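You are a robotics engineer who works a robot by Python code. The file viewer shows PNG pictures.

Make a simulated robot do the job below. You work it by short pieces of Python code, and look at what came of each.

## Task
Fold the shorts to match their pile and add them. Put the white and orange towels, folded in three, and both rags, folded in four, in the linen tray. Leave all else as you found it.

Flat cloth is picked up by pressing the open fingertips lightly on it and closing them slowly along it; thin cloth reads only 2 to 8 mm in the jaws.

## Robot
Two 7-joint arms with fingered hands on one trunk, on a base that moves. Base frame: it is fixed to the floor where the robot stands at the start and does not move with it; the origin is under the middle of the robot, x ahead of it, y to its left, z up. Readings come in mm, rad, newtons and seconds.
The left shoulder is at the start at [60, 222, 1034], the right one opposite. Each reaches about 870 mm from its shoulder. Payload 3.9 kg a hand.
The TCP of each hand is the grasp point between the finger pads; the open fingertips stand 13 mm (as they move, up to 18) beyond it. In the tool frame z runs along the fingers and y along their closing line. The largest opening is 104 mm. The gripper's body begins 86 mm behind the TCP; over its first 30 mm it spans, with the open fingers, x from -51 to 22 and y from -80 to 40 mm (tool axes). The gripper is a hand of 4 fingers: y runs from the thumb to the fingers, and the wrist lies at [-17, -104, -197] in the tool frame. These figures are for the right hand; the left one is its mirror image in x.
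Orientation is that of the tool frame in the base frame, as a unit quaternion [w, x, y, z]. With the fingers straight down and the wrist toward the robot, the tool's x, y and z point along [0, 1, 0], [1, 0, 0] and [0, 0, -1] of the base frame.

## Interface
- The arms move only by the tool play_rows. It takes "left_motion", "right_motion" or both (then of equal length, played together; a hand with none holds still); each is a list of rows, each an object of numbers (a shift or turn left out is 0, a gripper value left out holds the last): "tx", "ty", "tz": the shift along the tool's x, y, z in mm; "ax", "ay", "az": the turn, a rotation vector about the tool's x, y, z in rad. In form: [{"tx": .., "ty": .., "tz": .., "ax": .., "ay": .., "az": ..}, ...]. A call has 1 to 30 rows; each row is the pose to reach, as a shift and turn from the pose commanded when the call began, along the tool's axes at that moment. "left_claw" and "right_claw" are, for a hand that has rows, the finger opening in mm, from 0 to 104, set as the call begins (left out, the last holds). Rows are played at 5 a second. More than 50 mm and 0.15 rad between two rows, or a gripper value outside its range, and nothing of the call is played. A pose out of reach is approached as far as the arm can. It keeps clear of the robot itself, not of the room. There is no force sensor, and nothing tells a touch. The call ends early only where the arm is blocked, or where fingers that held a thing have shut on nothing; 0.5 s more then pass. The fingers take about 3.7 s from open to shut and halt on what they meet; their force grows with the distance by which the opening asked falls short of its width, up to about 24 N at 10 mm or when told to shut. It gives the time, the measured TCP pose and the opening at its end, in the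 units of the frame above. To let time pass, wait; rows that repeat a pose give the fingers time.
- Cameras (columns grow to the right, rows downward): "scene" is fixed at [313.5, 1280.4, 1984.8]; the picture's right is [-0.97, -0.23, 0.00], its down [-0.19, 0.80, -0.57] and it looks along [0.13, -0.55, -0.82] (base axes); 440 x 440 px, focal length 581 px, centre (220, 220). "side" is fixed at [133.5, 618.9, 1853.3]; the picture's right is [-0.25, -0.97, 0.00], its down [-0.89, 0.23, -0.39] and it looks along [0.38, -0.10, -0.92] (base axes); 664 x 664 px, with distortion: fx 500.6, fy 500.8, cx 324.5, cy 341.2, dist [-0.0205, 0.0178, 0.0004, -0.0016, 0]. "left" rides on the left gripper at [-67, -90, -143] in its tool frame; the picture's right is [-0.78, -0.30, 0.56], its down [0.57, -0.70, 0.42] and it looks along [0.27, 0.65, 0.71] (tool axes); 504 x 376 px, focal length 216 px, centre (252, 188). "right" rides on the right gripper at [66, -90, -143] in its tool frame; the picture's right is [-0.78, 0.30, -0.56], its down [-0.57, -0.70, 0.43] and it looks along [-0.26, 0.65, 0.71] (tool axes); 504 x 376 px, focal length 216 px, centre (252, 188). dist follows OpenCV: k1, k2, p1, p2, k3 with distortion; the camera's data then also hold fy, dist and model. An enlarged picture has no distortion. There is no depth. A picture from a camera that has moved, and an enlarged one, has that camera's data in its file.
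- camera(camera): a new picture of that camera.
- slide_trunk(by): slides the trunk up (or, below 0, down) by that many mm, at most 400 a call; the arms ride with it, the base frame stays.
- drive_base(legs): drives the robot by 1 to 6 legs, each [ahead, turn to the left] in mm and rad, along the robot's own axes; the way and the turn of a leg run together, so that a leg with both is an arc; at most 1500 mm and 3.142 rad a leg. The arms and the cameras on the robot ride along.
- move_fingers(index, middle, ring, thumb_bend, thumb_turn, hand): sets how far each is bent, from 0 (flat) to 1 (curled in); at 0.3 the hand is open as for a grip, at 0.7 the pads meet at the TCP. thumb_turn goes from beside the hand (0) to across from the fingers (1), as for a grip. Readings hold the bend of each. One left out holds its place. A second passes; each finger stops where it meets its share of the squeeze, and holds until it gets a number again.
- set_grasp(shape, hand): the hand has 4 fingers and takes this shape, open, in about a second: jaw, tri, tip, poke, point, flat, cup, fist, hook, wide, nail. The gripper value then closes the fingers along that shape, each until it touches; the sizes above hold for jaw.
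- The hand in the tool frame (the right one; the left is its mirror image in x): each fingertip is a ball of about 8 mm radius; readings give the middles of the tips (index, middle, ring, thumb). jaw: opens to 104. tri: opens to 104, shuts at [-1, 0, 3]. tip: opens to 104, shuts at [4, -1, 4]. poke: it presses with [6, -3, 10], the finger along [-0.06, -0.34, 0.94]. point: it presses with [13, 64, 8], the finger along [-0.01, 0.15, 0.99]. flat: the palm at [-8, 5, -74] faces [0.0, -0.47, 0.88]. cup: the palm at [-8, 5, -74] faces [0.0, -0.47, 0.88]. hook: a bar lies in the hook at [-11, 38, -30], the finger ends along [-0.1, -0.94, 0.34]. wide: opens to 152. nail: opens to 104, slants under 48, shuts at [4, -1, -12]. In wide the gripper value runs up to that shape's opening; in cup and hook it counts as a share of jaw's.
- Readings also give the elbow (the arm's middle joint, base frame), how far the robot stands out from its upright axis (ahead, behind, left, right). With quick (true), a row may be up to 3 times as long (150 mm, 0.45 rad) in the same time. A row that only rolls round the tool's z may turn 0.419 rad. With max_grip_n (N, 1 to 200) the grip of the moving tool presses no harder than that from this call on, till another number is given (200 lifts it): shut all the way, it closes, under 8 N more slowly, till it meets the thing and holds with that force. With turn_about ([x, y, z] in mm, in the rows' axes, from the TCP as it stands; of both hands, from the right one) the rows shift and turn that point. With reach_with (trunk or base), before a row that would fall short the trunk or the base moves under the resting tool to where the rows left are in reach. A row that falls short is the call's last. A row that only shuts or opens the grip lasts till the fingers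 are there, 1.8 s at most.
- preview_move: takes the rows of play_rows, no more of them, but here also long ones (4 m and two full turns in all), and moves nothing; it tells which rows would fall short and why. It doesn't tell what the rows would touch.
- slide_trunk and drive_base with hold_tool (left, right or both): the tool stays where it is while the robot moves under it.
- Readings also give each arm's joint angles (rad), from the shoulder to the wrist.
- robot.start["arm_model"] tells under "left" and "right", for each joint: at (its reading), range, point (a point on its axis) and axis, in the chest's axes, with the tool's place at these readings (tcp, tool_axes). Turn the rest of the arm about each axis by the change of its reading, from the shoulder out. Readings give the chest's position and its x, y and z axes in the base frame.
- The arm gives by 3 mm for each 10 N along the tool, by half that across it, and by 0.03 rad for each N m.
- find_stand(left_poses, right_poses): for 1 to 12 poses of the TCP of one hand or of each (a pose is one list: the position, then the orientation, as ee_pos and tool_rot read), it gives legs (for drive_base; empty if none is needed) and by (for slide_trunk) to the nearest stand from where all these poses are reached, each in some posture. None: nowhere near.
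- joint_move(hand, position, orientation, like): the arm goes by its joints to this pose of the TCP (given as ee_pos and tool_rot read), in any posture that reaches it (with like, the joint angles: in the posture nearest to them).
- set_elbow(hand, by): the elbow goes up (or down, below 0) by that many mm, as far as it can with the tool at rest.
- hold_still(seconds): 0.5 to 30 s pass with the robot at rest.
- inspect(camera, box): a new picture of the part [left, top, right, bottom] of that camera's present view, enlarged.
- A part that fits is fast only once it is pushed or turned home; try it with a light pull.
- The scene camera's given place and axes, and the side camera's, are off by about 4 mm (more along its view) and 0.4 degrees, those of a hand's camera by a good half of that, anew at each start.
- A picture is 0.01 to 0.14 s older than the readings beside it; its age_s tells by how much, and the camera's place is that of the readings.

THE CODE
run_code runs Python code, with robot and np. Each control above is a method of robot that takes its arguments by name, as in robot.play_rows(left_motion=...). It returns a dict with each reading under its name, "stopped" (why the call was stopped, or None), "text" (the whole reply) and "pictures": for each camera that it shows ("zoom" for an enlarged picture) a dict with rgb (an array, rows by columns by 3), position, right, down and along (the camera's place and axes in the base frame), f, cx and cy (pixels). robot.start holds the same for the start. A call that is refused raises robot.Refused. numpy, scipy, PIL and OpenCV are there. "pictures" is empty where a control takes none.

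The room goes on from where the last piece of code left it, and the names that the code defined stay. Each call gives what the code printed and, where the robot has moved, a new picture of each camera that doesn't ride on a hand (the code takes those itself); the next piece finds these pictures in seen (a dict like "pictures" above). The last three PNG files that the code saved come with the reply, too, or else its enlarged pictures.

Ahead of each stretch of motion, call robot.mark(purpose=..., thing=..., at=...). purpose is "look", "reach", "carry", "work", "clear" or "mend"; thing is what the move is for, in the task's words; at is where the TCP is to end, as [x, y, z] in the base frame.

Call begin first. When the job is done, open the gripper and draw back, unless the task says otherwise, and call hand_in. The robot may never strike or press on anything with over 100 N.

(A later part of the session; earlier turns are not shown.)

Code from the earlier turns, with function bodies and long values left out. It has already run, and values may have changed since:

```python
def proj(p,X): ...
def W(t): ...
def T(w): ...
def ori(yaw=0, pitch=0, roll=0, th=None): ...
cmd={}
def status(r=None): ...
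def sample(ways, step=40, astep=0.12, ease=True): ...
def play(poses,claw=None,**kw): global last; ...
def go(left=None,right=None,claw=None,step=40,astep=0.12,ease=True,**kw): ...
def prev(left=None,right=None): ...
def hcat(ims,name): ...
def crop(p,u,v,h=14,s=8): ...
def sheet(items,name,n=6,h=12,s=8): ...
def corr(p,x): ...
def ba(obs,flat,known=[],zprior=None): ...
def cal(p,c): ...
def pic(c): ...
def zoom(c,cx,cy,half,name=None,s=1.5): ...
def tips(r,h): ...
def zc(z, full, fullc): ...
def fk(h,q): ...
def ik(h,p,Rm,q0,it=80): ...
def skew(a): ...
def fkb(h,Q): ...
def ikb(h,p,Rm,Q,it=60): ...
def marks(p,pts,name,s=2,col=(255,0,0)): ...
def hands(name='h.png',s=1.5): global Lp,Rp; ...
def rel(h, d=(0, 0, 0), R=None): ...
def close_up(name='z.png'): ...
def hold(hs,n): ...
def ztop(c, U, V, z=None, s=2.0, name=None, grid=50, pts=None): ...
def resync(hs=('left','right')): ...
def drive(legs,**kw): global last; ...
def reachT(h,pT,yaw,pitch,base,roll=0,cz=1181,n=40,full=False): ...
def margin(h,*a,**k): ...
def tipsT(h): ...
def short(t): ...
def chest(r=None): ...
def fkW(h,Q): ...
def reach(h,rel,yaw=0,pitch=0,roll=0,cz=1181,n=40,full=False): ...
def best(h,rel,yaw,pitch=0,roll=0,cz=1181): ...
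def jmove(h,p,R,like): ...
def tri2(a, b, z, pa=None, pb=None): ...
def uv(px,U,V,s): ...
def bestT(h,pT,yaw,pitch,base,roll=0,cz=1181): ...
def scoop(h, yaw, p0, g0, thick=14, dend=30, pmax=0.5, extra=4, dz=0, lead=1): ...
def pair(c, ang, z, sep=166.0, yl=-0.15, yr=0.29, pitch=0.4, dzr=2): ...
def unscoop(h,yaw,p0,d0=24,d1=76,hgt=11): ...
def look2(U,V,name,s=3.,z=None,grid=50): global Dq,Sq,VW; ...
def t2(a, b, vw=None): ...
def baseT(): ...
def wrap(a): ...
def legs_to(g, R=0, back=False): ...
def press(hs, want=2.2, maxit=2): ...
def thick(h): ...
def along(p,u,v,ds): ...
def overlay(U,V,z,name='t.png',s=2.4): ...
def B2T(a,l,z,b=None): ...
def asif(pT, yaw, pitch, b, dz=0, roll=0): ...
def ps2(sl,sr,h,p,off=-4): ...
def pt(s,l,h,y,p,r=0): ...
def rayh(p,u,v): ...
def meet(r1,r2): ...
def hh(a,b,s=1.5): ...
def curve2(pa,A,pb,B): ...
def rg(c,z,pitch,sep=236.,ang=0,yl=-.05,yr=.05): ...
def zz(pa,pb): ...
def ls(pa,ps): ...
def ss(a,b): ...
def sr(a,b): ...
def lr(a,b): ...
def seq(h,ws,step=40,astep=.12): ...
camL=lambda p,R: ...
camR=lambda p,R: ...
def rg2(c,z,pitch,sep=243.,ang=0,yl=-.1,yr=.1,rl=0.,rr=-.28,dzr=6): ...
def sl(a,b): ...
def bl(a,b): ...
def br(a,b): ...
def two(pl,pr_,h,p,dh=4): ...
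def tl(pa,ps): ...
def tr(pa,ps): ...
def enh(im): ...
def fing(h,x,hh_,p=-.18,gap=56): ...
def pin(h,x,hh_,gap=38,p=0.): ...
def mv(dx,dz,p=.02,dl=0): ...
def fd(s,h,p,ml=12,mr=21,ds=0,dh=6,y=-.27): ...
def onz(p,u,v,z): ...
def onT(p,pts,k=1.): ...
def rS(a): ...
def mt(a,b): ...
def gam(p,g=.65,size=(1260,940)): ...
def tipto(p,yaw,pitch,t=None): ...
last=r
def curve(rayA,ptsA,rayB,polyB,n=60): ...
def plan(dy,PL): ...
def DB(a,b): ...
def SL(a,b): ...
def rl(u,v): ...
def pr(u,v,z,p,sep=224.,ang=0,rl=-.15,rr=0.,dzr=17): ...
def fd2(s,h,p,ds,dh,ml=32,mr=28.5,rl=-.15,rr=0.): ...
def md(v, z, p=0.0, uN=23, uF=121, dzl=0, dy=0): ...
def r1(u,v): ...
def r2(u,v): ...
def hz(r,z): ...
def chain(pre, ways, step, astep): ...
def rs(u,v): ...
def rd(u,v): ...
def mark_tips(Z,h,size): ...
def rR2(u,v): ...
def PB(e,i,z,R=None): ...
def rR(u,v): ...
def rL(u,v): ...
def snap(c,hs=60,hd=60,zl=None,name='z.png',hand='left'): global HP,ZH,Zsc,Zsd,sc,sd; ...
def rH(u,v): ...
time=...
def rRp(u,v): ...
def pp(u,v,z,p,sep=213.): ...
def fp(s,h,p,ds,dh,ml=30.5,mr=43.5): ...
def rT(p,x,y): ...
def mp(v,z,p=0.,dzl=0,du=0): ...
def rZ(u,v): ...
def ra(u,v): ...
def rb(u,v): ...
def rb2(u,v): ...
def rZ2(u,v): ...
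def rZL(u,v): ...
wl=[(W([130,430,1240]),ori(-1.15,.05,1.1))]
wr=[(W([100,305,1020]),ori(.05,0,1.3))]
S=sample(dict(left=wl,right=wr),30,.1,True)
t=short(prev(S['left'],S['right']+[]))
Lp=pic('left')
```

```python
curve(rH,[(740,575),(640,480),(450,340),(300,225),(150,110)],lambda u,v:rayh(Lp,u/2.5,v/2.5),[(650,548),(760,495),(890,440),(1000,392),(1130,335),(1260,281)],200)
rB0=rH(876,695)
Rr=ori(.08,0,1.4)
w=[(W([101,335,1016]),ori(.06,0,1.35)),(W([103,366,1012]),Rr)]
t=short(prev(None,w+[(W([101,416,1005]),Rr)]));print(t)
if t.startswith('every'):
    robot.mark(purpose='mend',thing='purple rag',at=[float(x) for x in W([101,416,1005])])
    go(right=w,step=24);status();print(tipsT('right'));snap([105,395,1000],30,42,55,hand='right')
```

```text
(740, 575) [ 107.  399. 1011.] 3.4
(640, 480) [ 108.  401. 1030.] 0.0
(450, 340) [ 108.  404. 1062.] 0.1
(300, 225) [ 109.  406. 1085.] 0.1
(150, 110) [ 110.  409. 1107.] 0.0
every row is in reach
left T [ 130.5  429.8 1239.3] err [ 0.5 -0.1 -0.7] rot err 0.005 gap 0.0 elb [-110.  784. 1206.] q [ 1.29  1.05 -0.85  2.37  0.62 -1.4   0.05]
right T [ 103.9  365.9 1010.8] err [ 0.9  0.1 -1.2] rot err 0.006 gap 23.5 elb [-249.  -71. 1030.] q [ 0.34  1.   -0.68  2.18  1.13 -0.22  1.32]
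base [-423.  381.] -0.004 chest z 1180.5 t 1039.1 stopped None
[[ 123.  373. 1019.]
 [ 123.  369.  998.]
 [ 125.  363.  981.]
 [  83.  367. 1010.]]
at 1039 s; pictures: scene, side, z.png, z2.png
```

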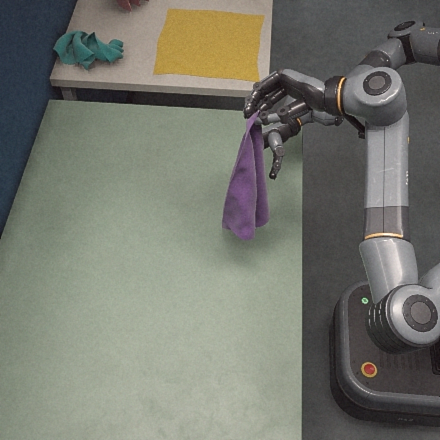

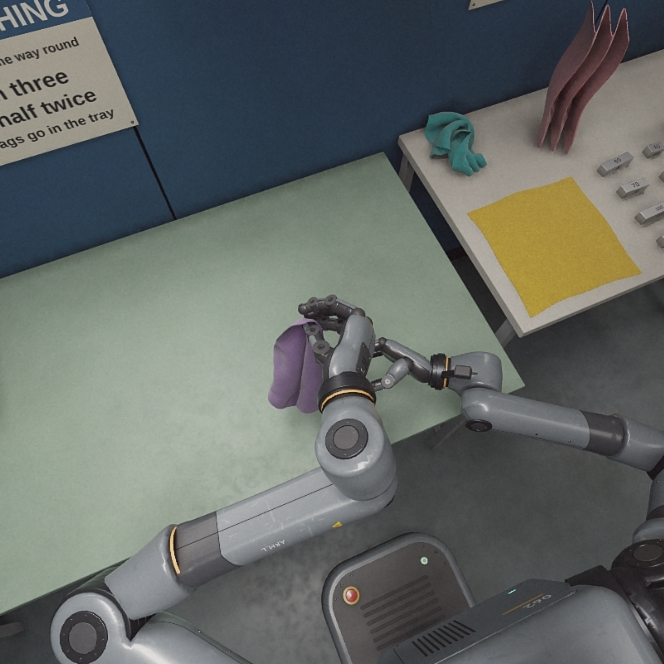

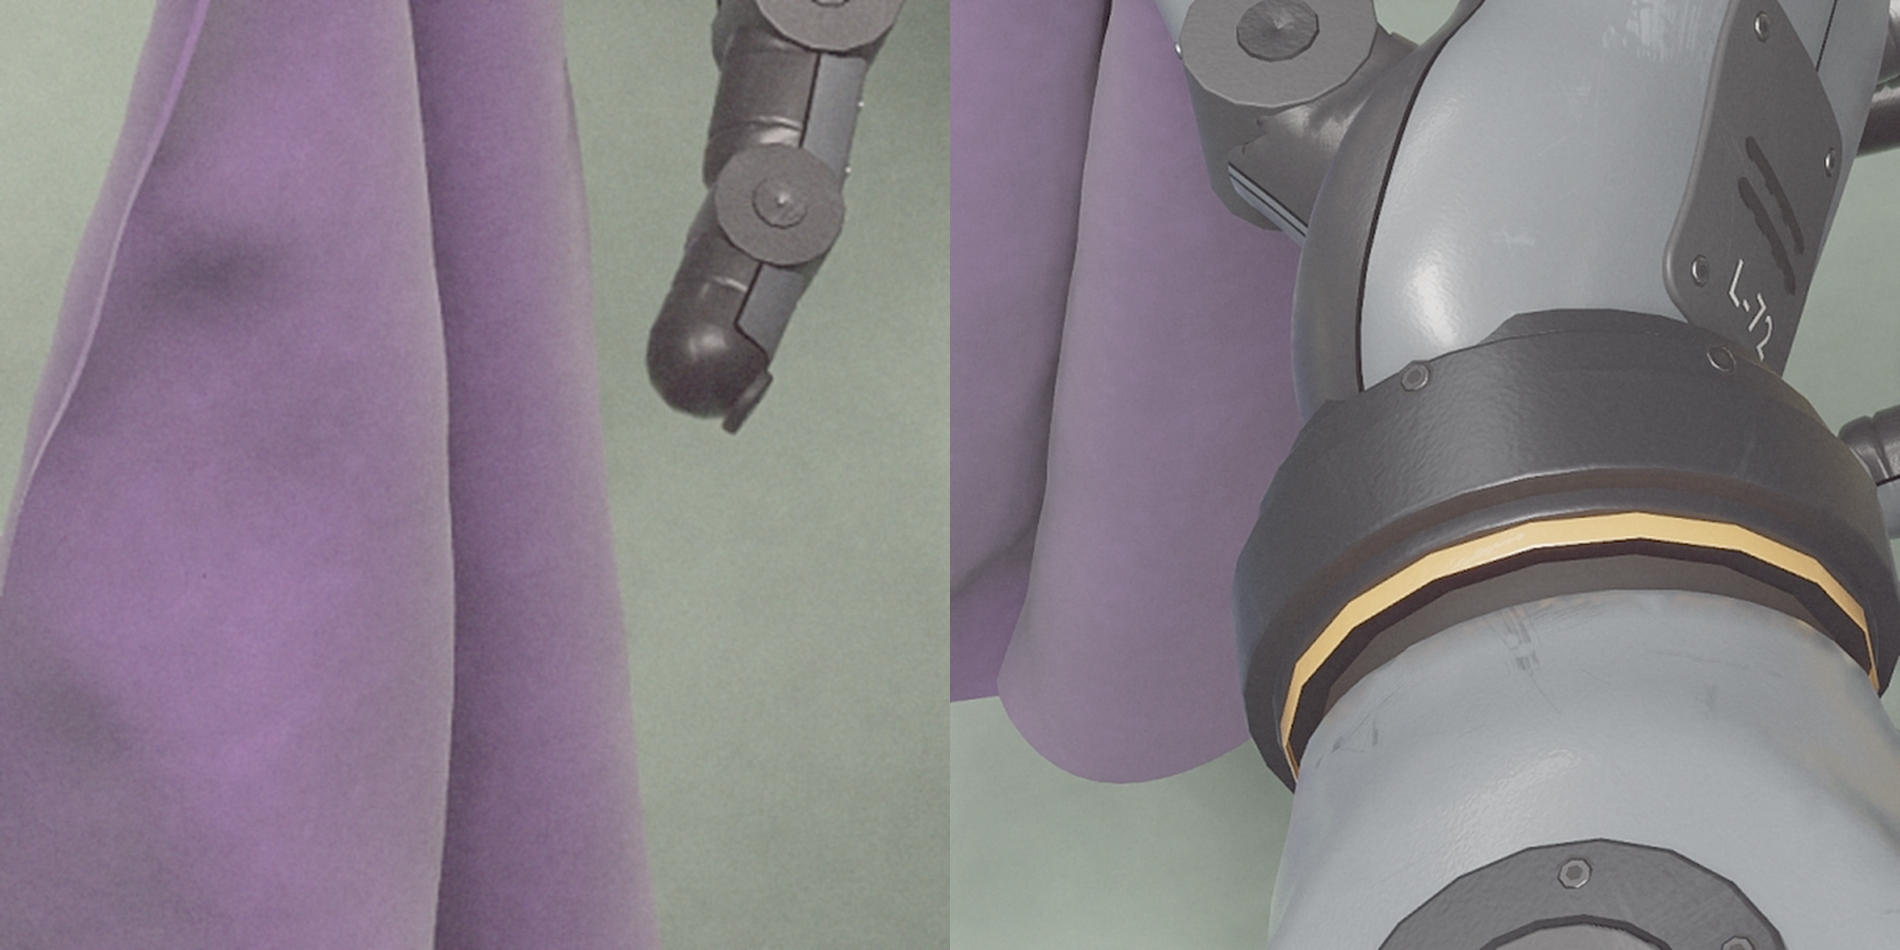

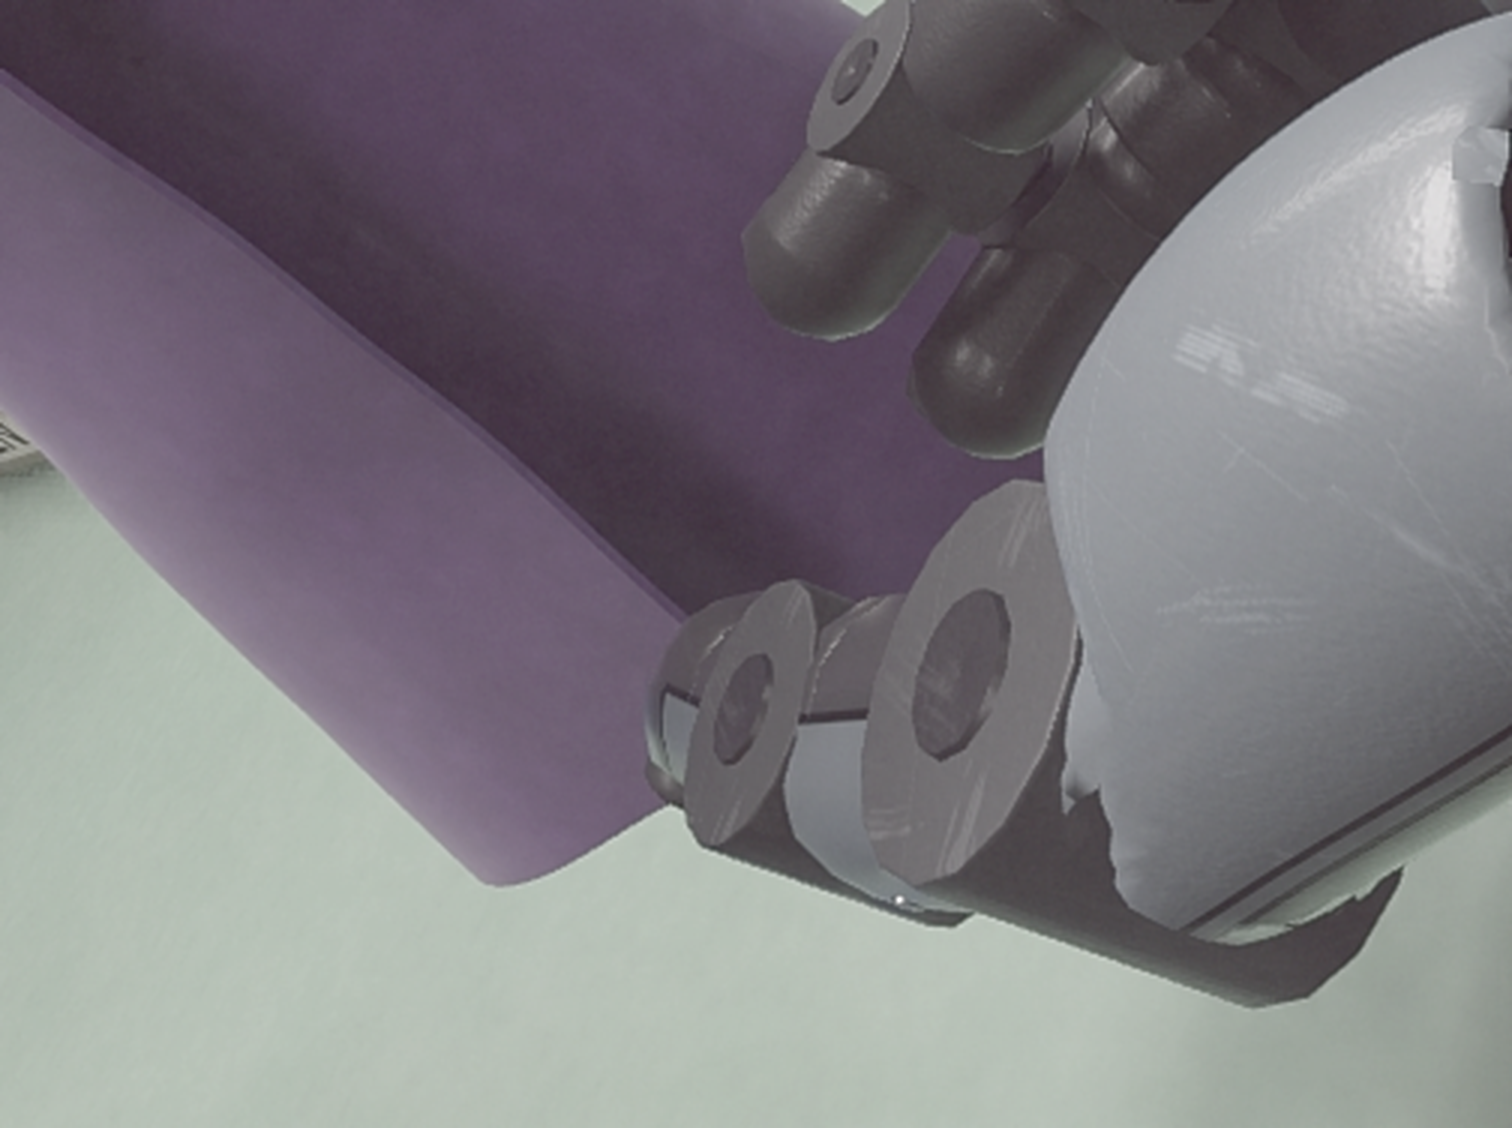

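```python
status()
import inspect as _i
hands('h.png',1.9)
```

```text
left T [ 130.5  429.8 1239.3] err [ 0.5 -0.1 -0.7] rot err 0.005 gap 0.0 elb [-110.  784. 1206.] q [ 1.29  1.05 -0.85  2.37  0.62 -1.4   0.05]
right T [ 103.9  365.9 1010.8] err [ 0.9  0.1 -1.2] rot err 0.006 gap 23.5 elb [-249.  -71. 1030.] q [ 0.34  1.   -0.68  2.18  1.13 -0.22  1.32]
base [-423.  381.] -0.004 chest z 1180.5 t 1039.1 stopped None
at 1039 s; pictures: h.png
```

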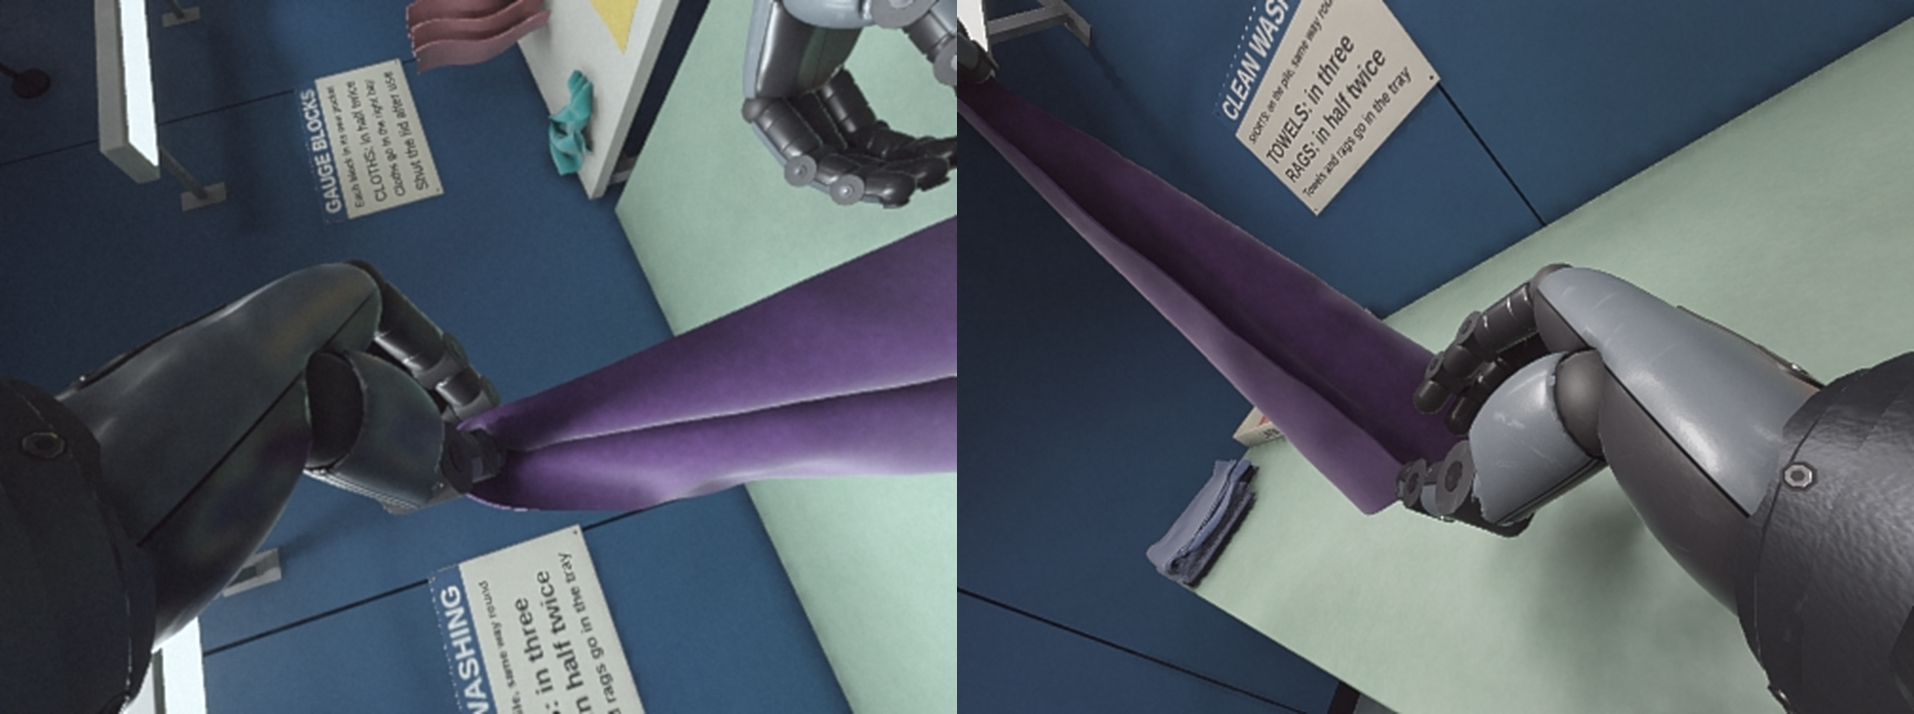

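```python
snap((105,400,1005),45,60,55,hand='right')
print(tipsT('right'))
```

```text
[[ 123.  373. 1019.]
 [ 123.  369.  998.]
 [ 125.  363.  981.]
 [  83.  367. 1010.]]
at 1039 s; pictures: z.png, z2.png
```

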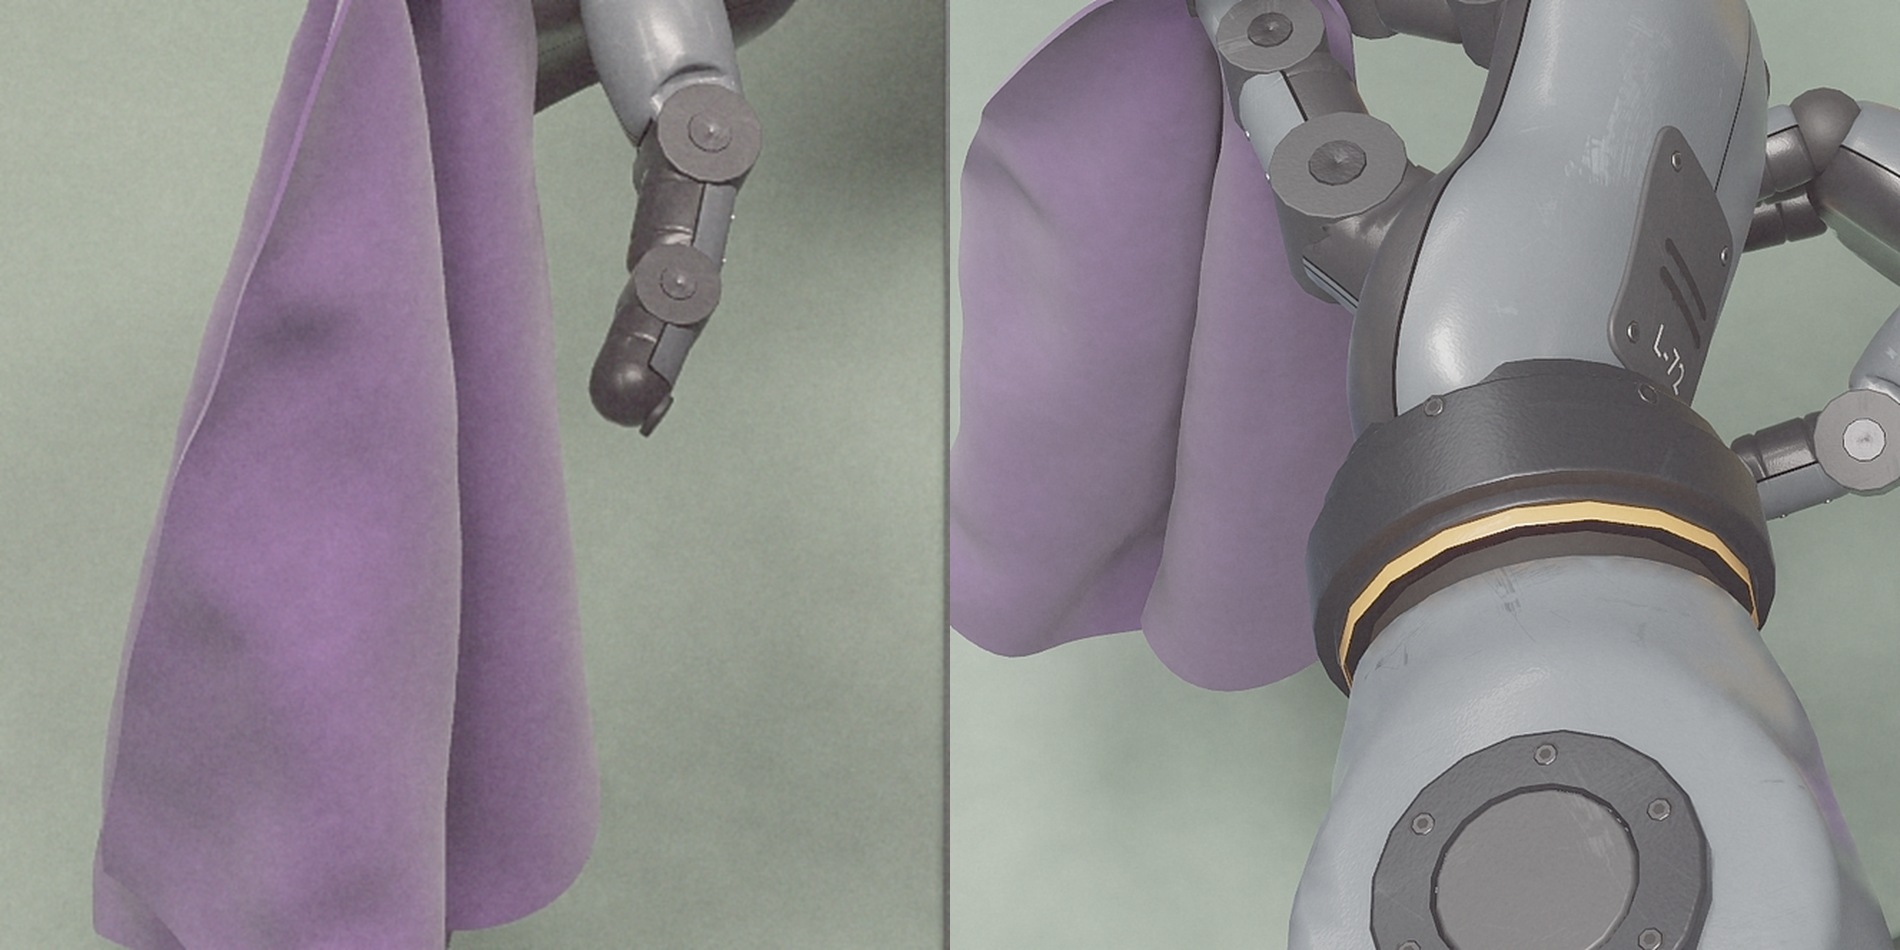

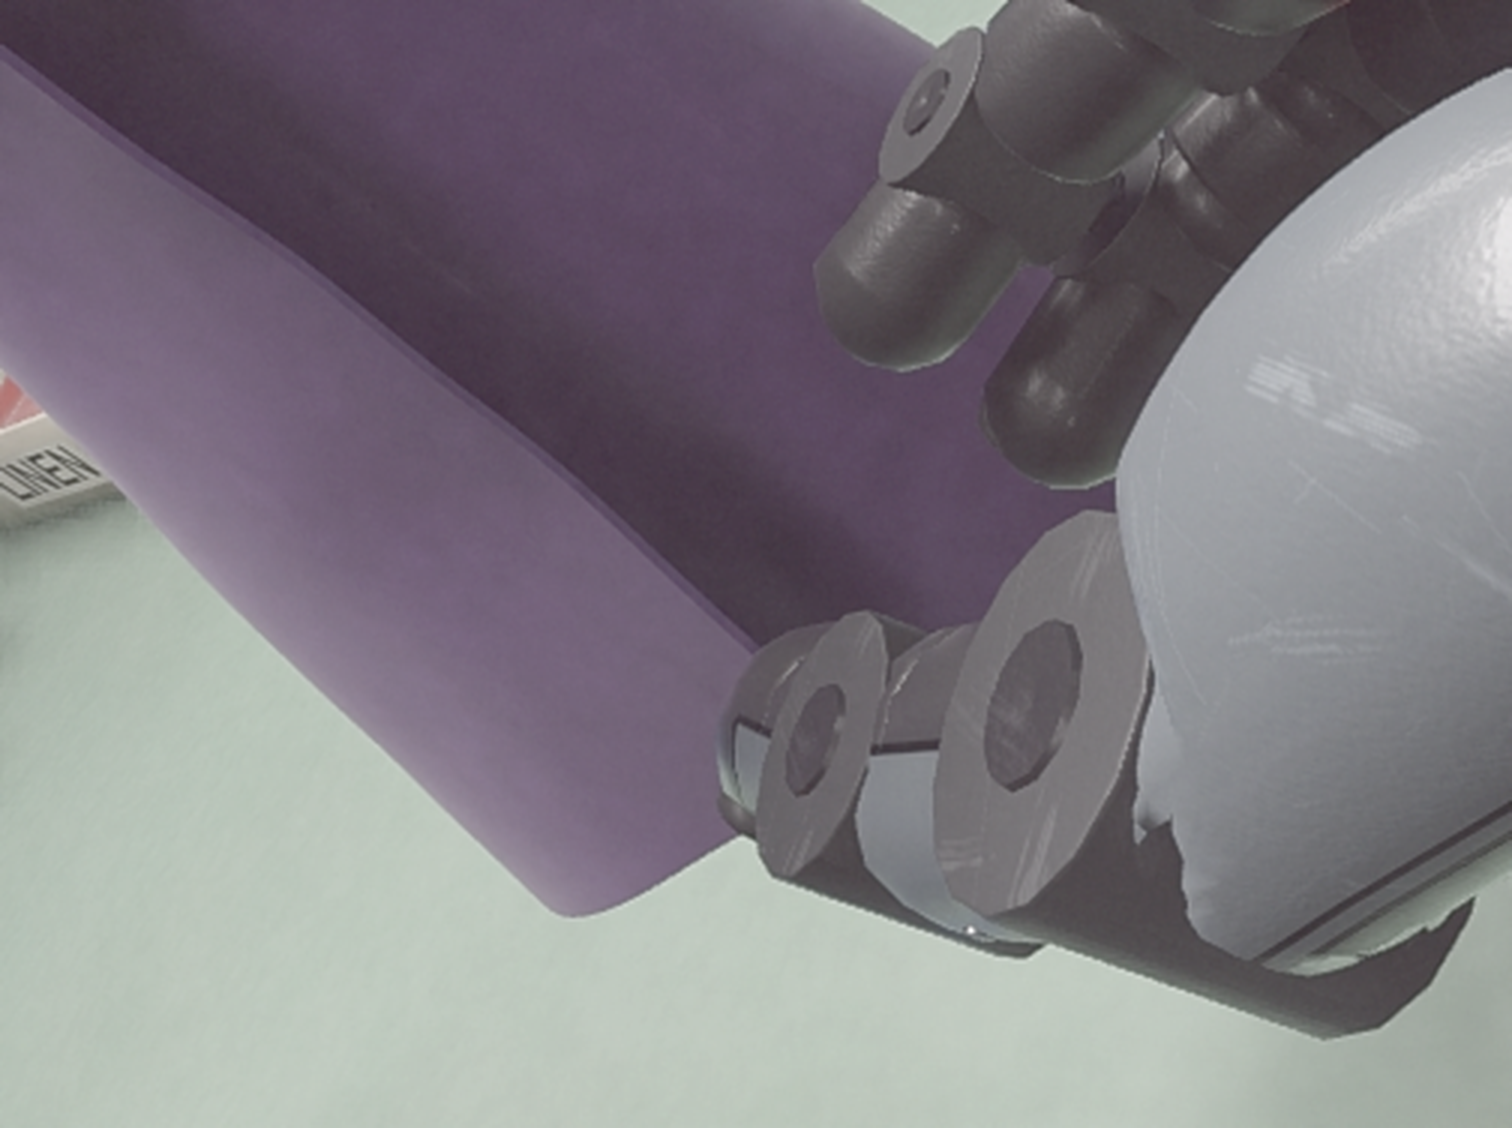

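```python
robot.mark(purpose='mend',thing='purple rag',at=[float(x) for x in W([103,415,1005])])
go(right=[(W([103,415,1005]),Rr)],step=14)
status()
snap((105,410,1000),45,60,55,hand='right')
print(tipsT('right'))
```

```text
left T [ 130.1  429.7 1239.4] err [ 0.2 -0.3 -0.6] rot err 0.005 gap 0.0 elb [-110.  784. 1206.] q [ 1.29  1.05 -0.85  2.37  0.62 -1.4   0.05]
right T [ 103.8  414.7 1004.3] err [ 0.8 -0.2 -0.7] rot err 0.006 gap 23.5 elb [-245.  -22.  977.] q [ 0.32  0.75 -0.68  2.13  0.88 -0.35  1.39]
base [-423.  381.] -0.004 chest z 1180.4 t 1040.5 stopped None
[[ 123.  422. 1013.]
 [ 123.  418.  992.]
 [ 124.  411.  974.]
 [  83.  416. 1004.]]
at 1044 s; pictures: scene, side, z.png, z2.png
```

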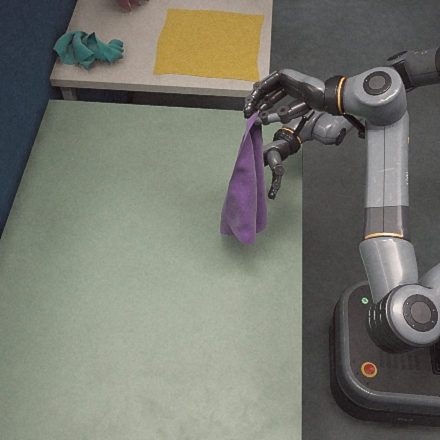

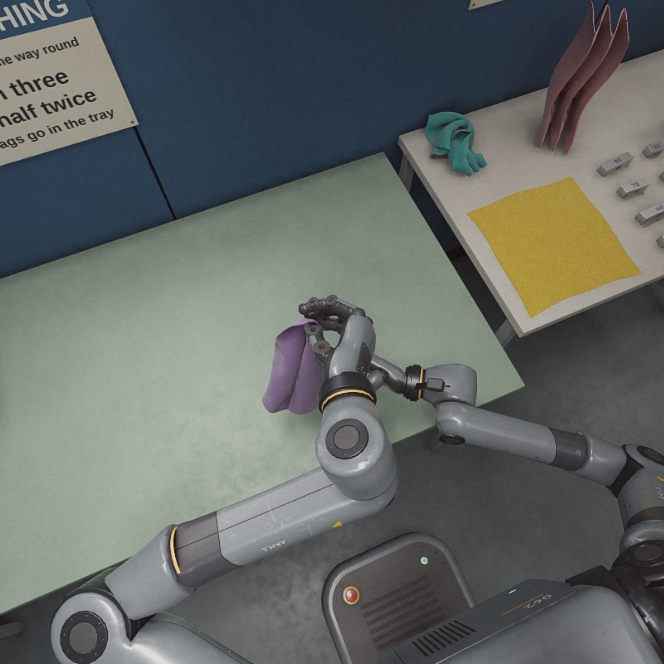

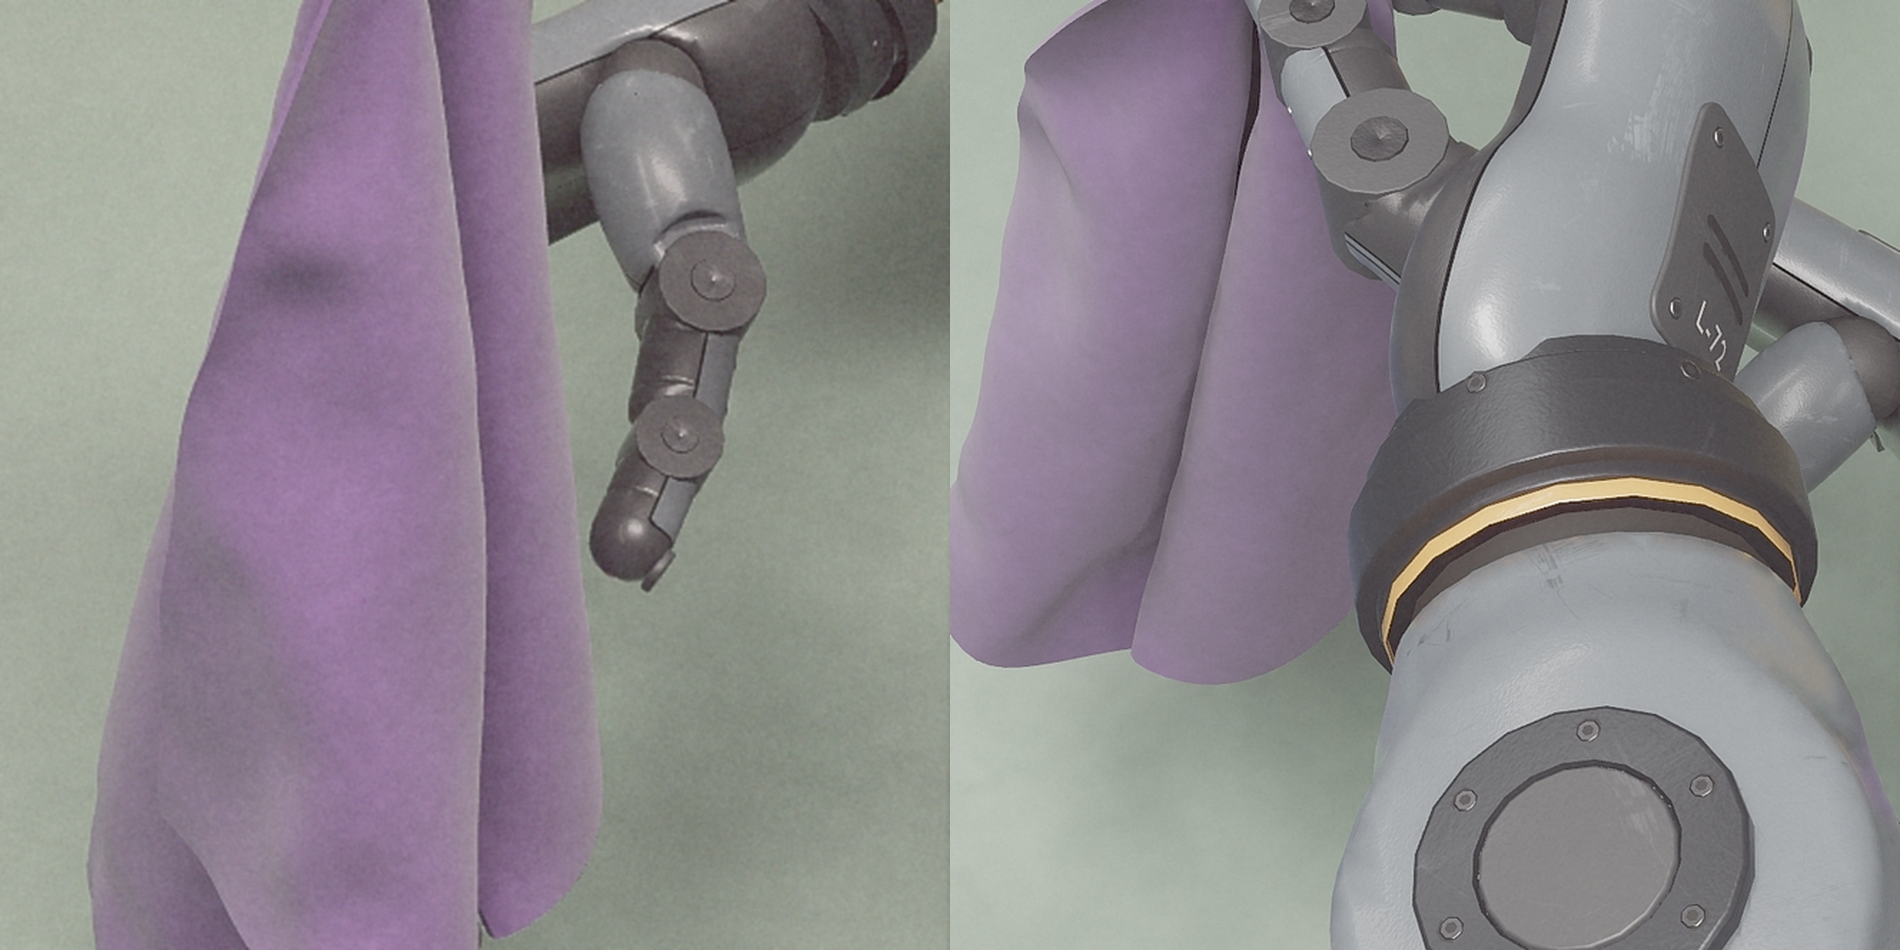

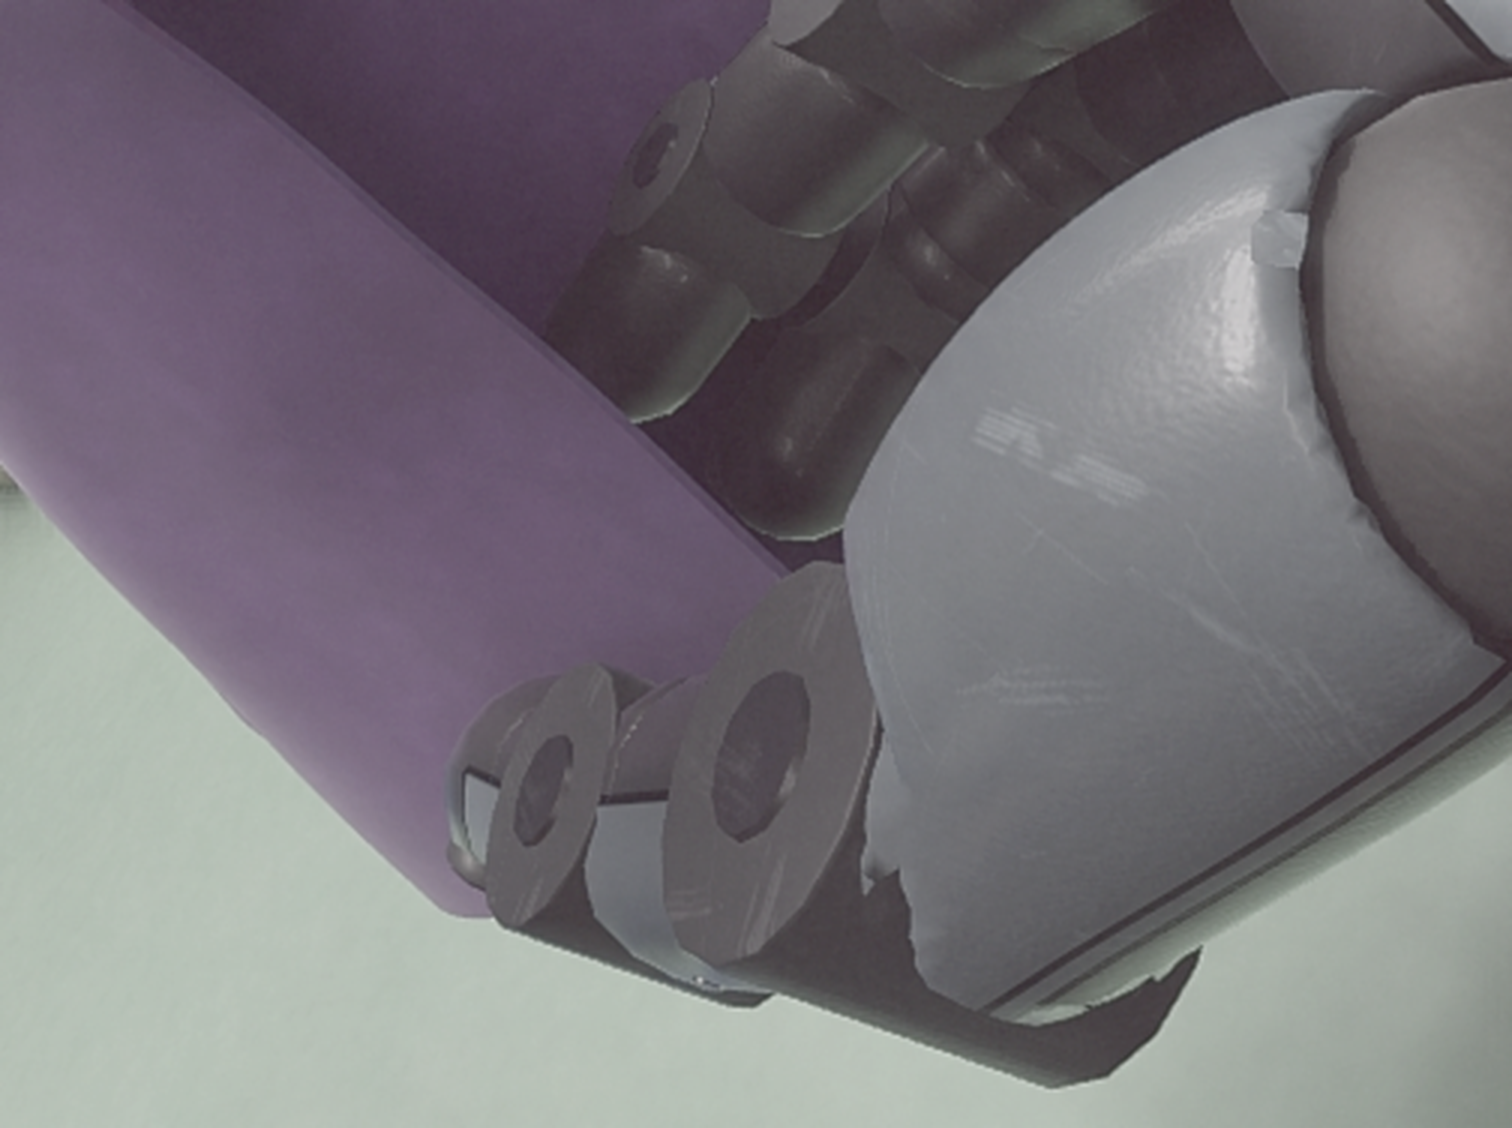

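```python
def atU(r,U):
    o=T(r[0]);d=T(r[0]+r[1])-o
    return (o+d*(U-o[0])/d[0]).round(0)
for uv in [(120,0),(400,215),(630,420),(790,575),(470,915)]:
    r=rH(*uv)
    print(uv,[atU(r,U) for U in (95,103,110)])
# where do the told fingertips project?
for t in tips(last,'right'):
    q=proj(ZH,[t])[0];print(q*np.array([1512/ZH['rgb'].shape[1],1128/ZH['rgb'].shape[0]]))
hands('h.png',1.9)
```

```text
(120, 0) [array([  95.,  389., 1072.]), array([ 103.,  401., 1069.]), array([ 110.,  412., 1067.])]
(400, 215) [array([  95.,  387., 1051.]), array([ 103.,  399., 1045.]), array([ 110.,  410., 1041.])]
(630, 420) [array([  95.,  387., 1029.]), array([ 103.,  400., 1021.]), array([ 110.,  410., 1015.])]
(790, 575) [array([  95.,  389., 1011.]), array([ 103.,  401., 1002.]), array([110., 412., 993.])]
(470, 915) [array([ 95., 481., 965.]), array([103., 504., 950.]), array([110., 524., 937.])]
[614.26251328 335.56498264]
[799.6152801  463.41089268]
[981.68906444 554.5550191 ]
[556.46072552 804.54646529]
at 1044 s; pictures: h.png
```

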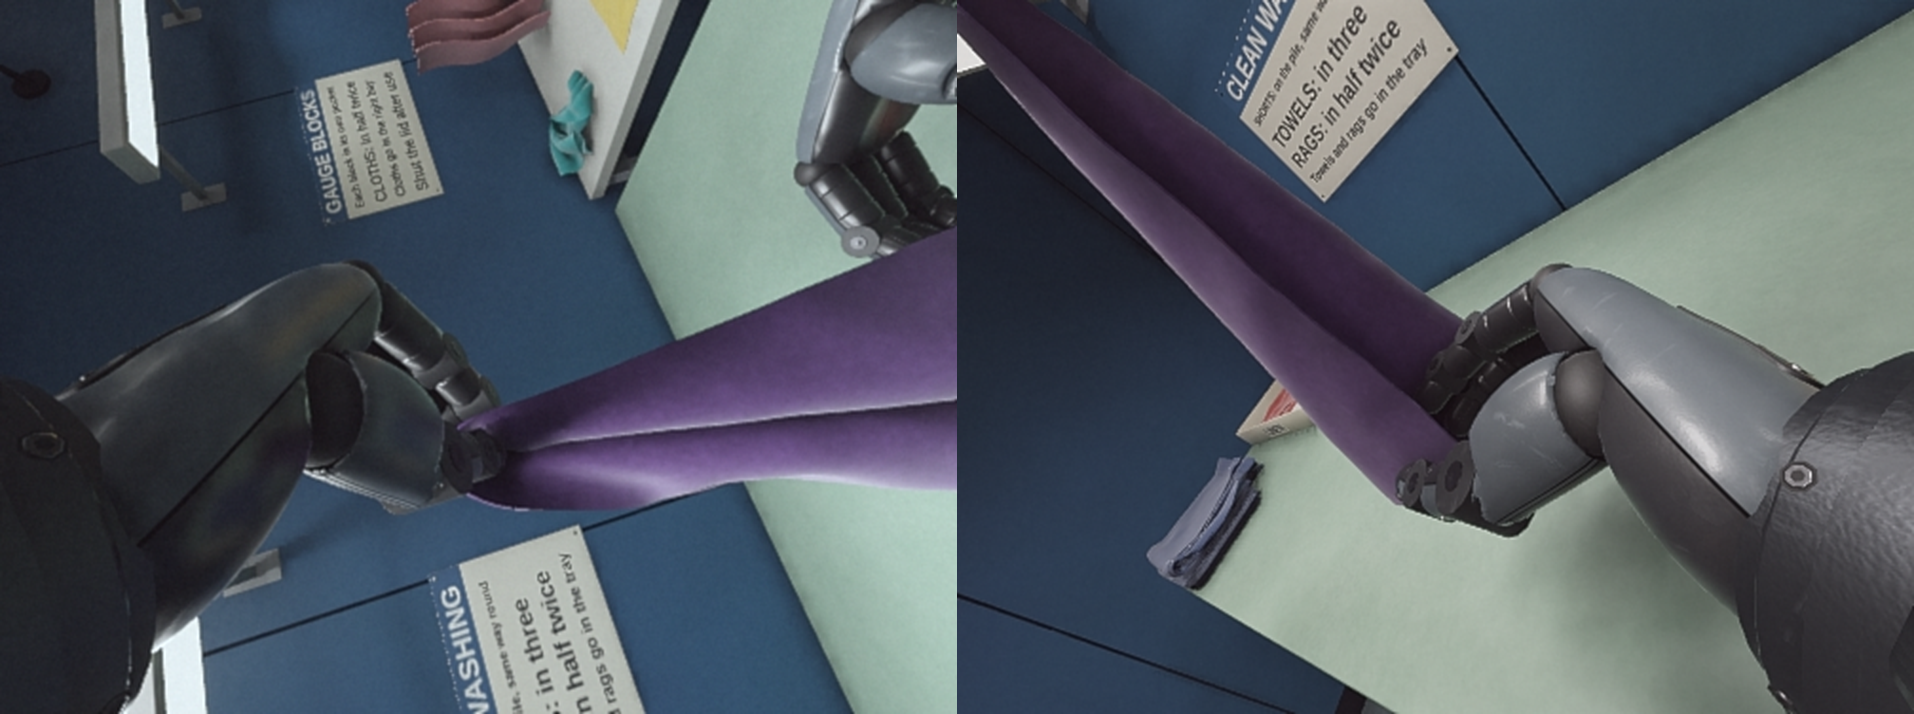

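```python
r=play({'right':[cmd['right']]*5},claw=dict(right=0))
status();print(thick('right'),thick('left'))
snap((105,410,1000),45,60,55,hand='right')
print(tipsT('right'))
```

```text
left T [ 130.2  429.6 1239.3] err [ 0.3 -0.4 -0.7] rot err 0.005 gap 0.0 elb [-110.  784. 1206.] q [ 1.29  1.05 -0.85  2.37  0.62 -1.4   0.05]
right T [ 103.7  414.5 1004.3] err [ 0.8 -0.4 -0.7] rot err 0.006 gap 0.0 elb [-245.  -22.  977.] q [ 0.32  0.75 -0.68  2.13  0.88 -0.35  1.39]
base [-423.  381.] -0.004 chest z 1180.4 t 1046.2 stopped None
[3.1 6.4] [-1.4 -0.9]
[[ 108.  422. 1011.]
 [ 110.  419.  992.]
 [ 103.  409.  976.]
 [  93.  418. 1004.]]
at 1046 s; pictures: scene, side, z.png, z2.png
```

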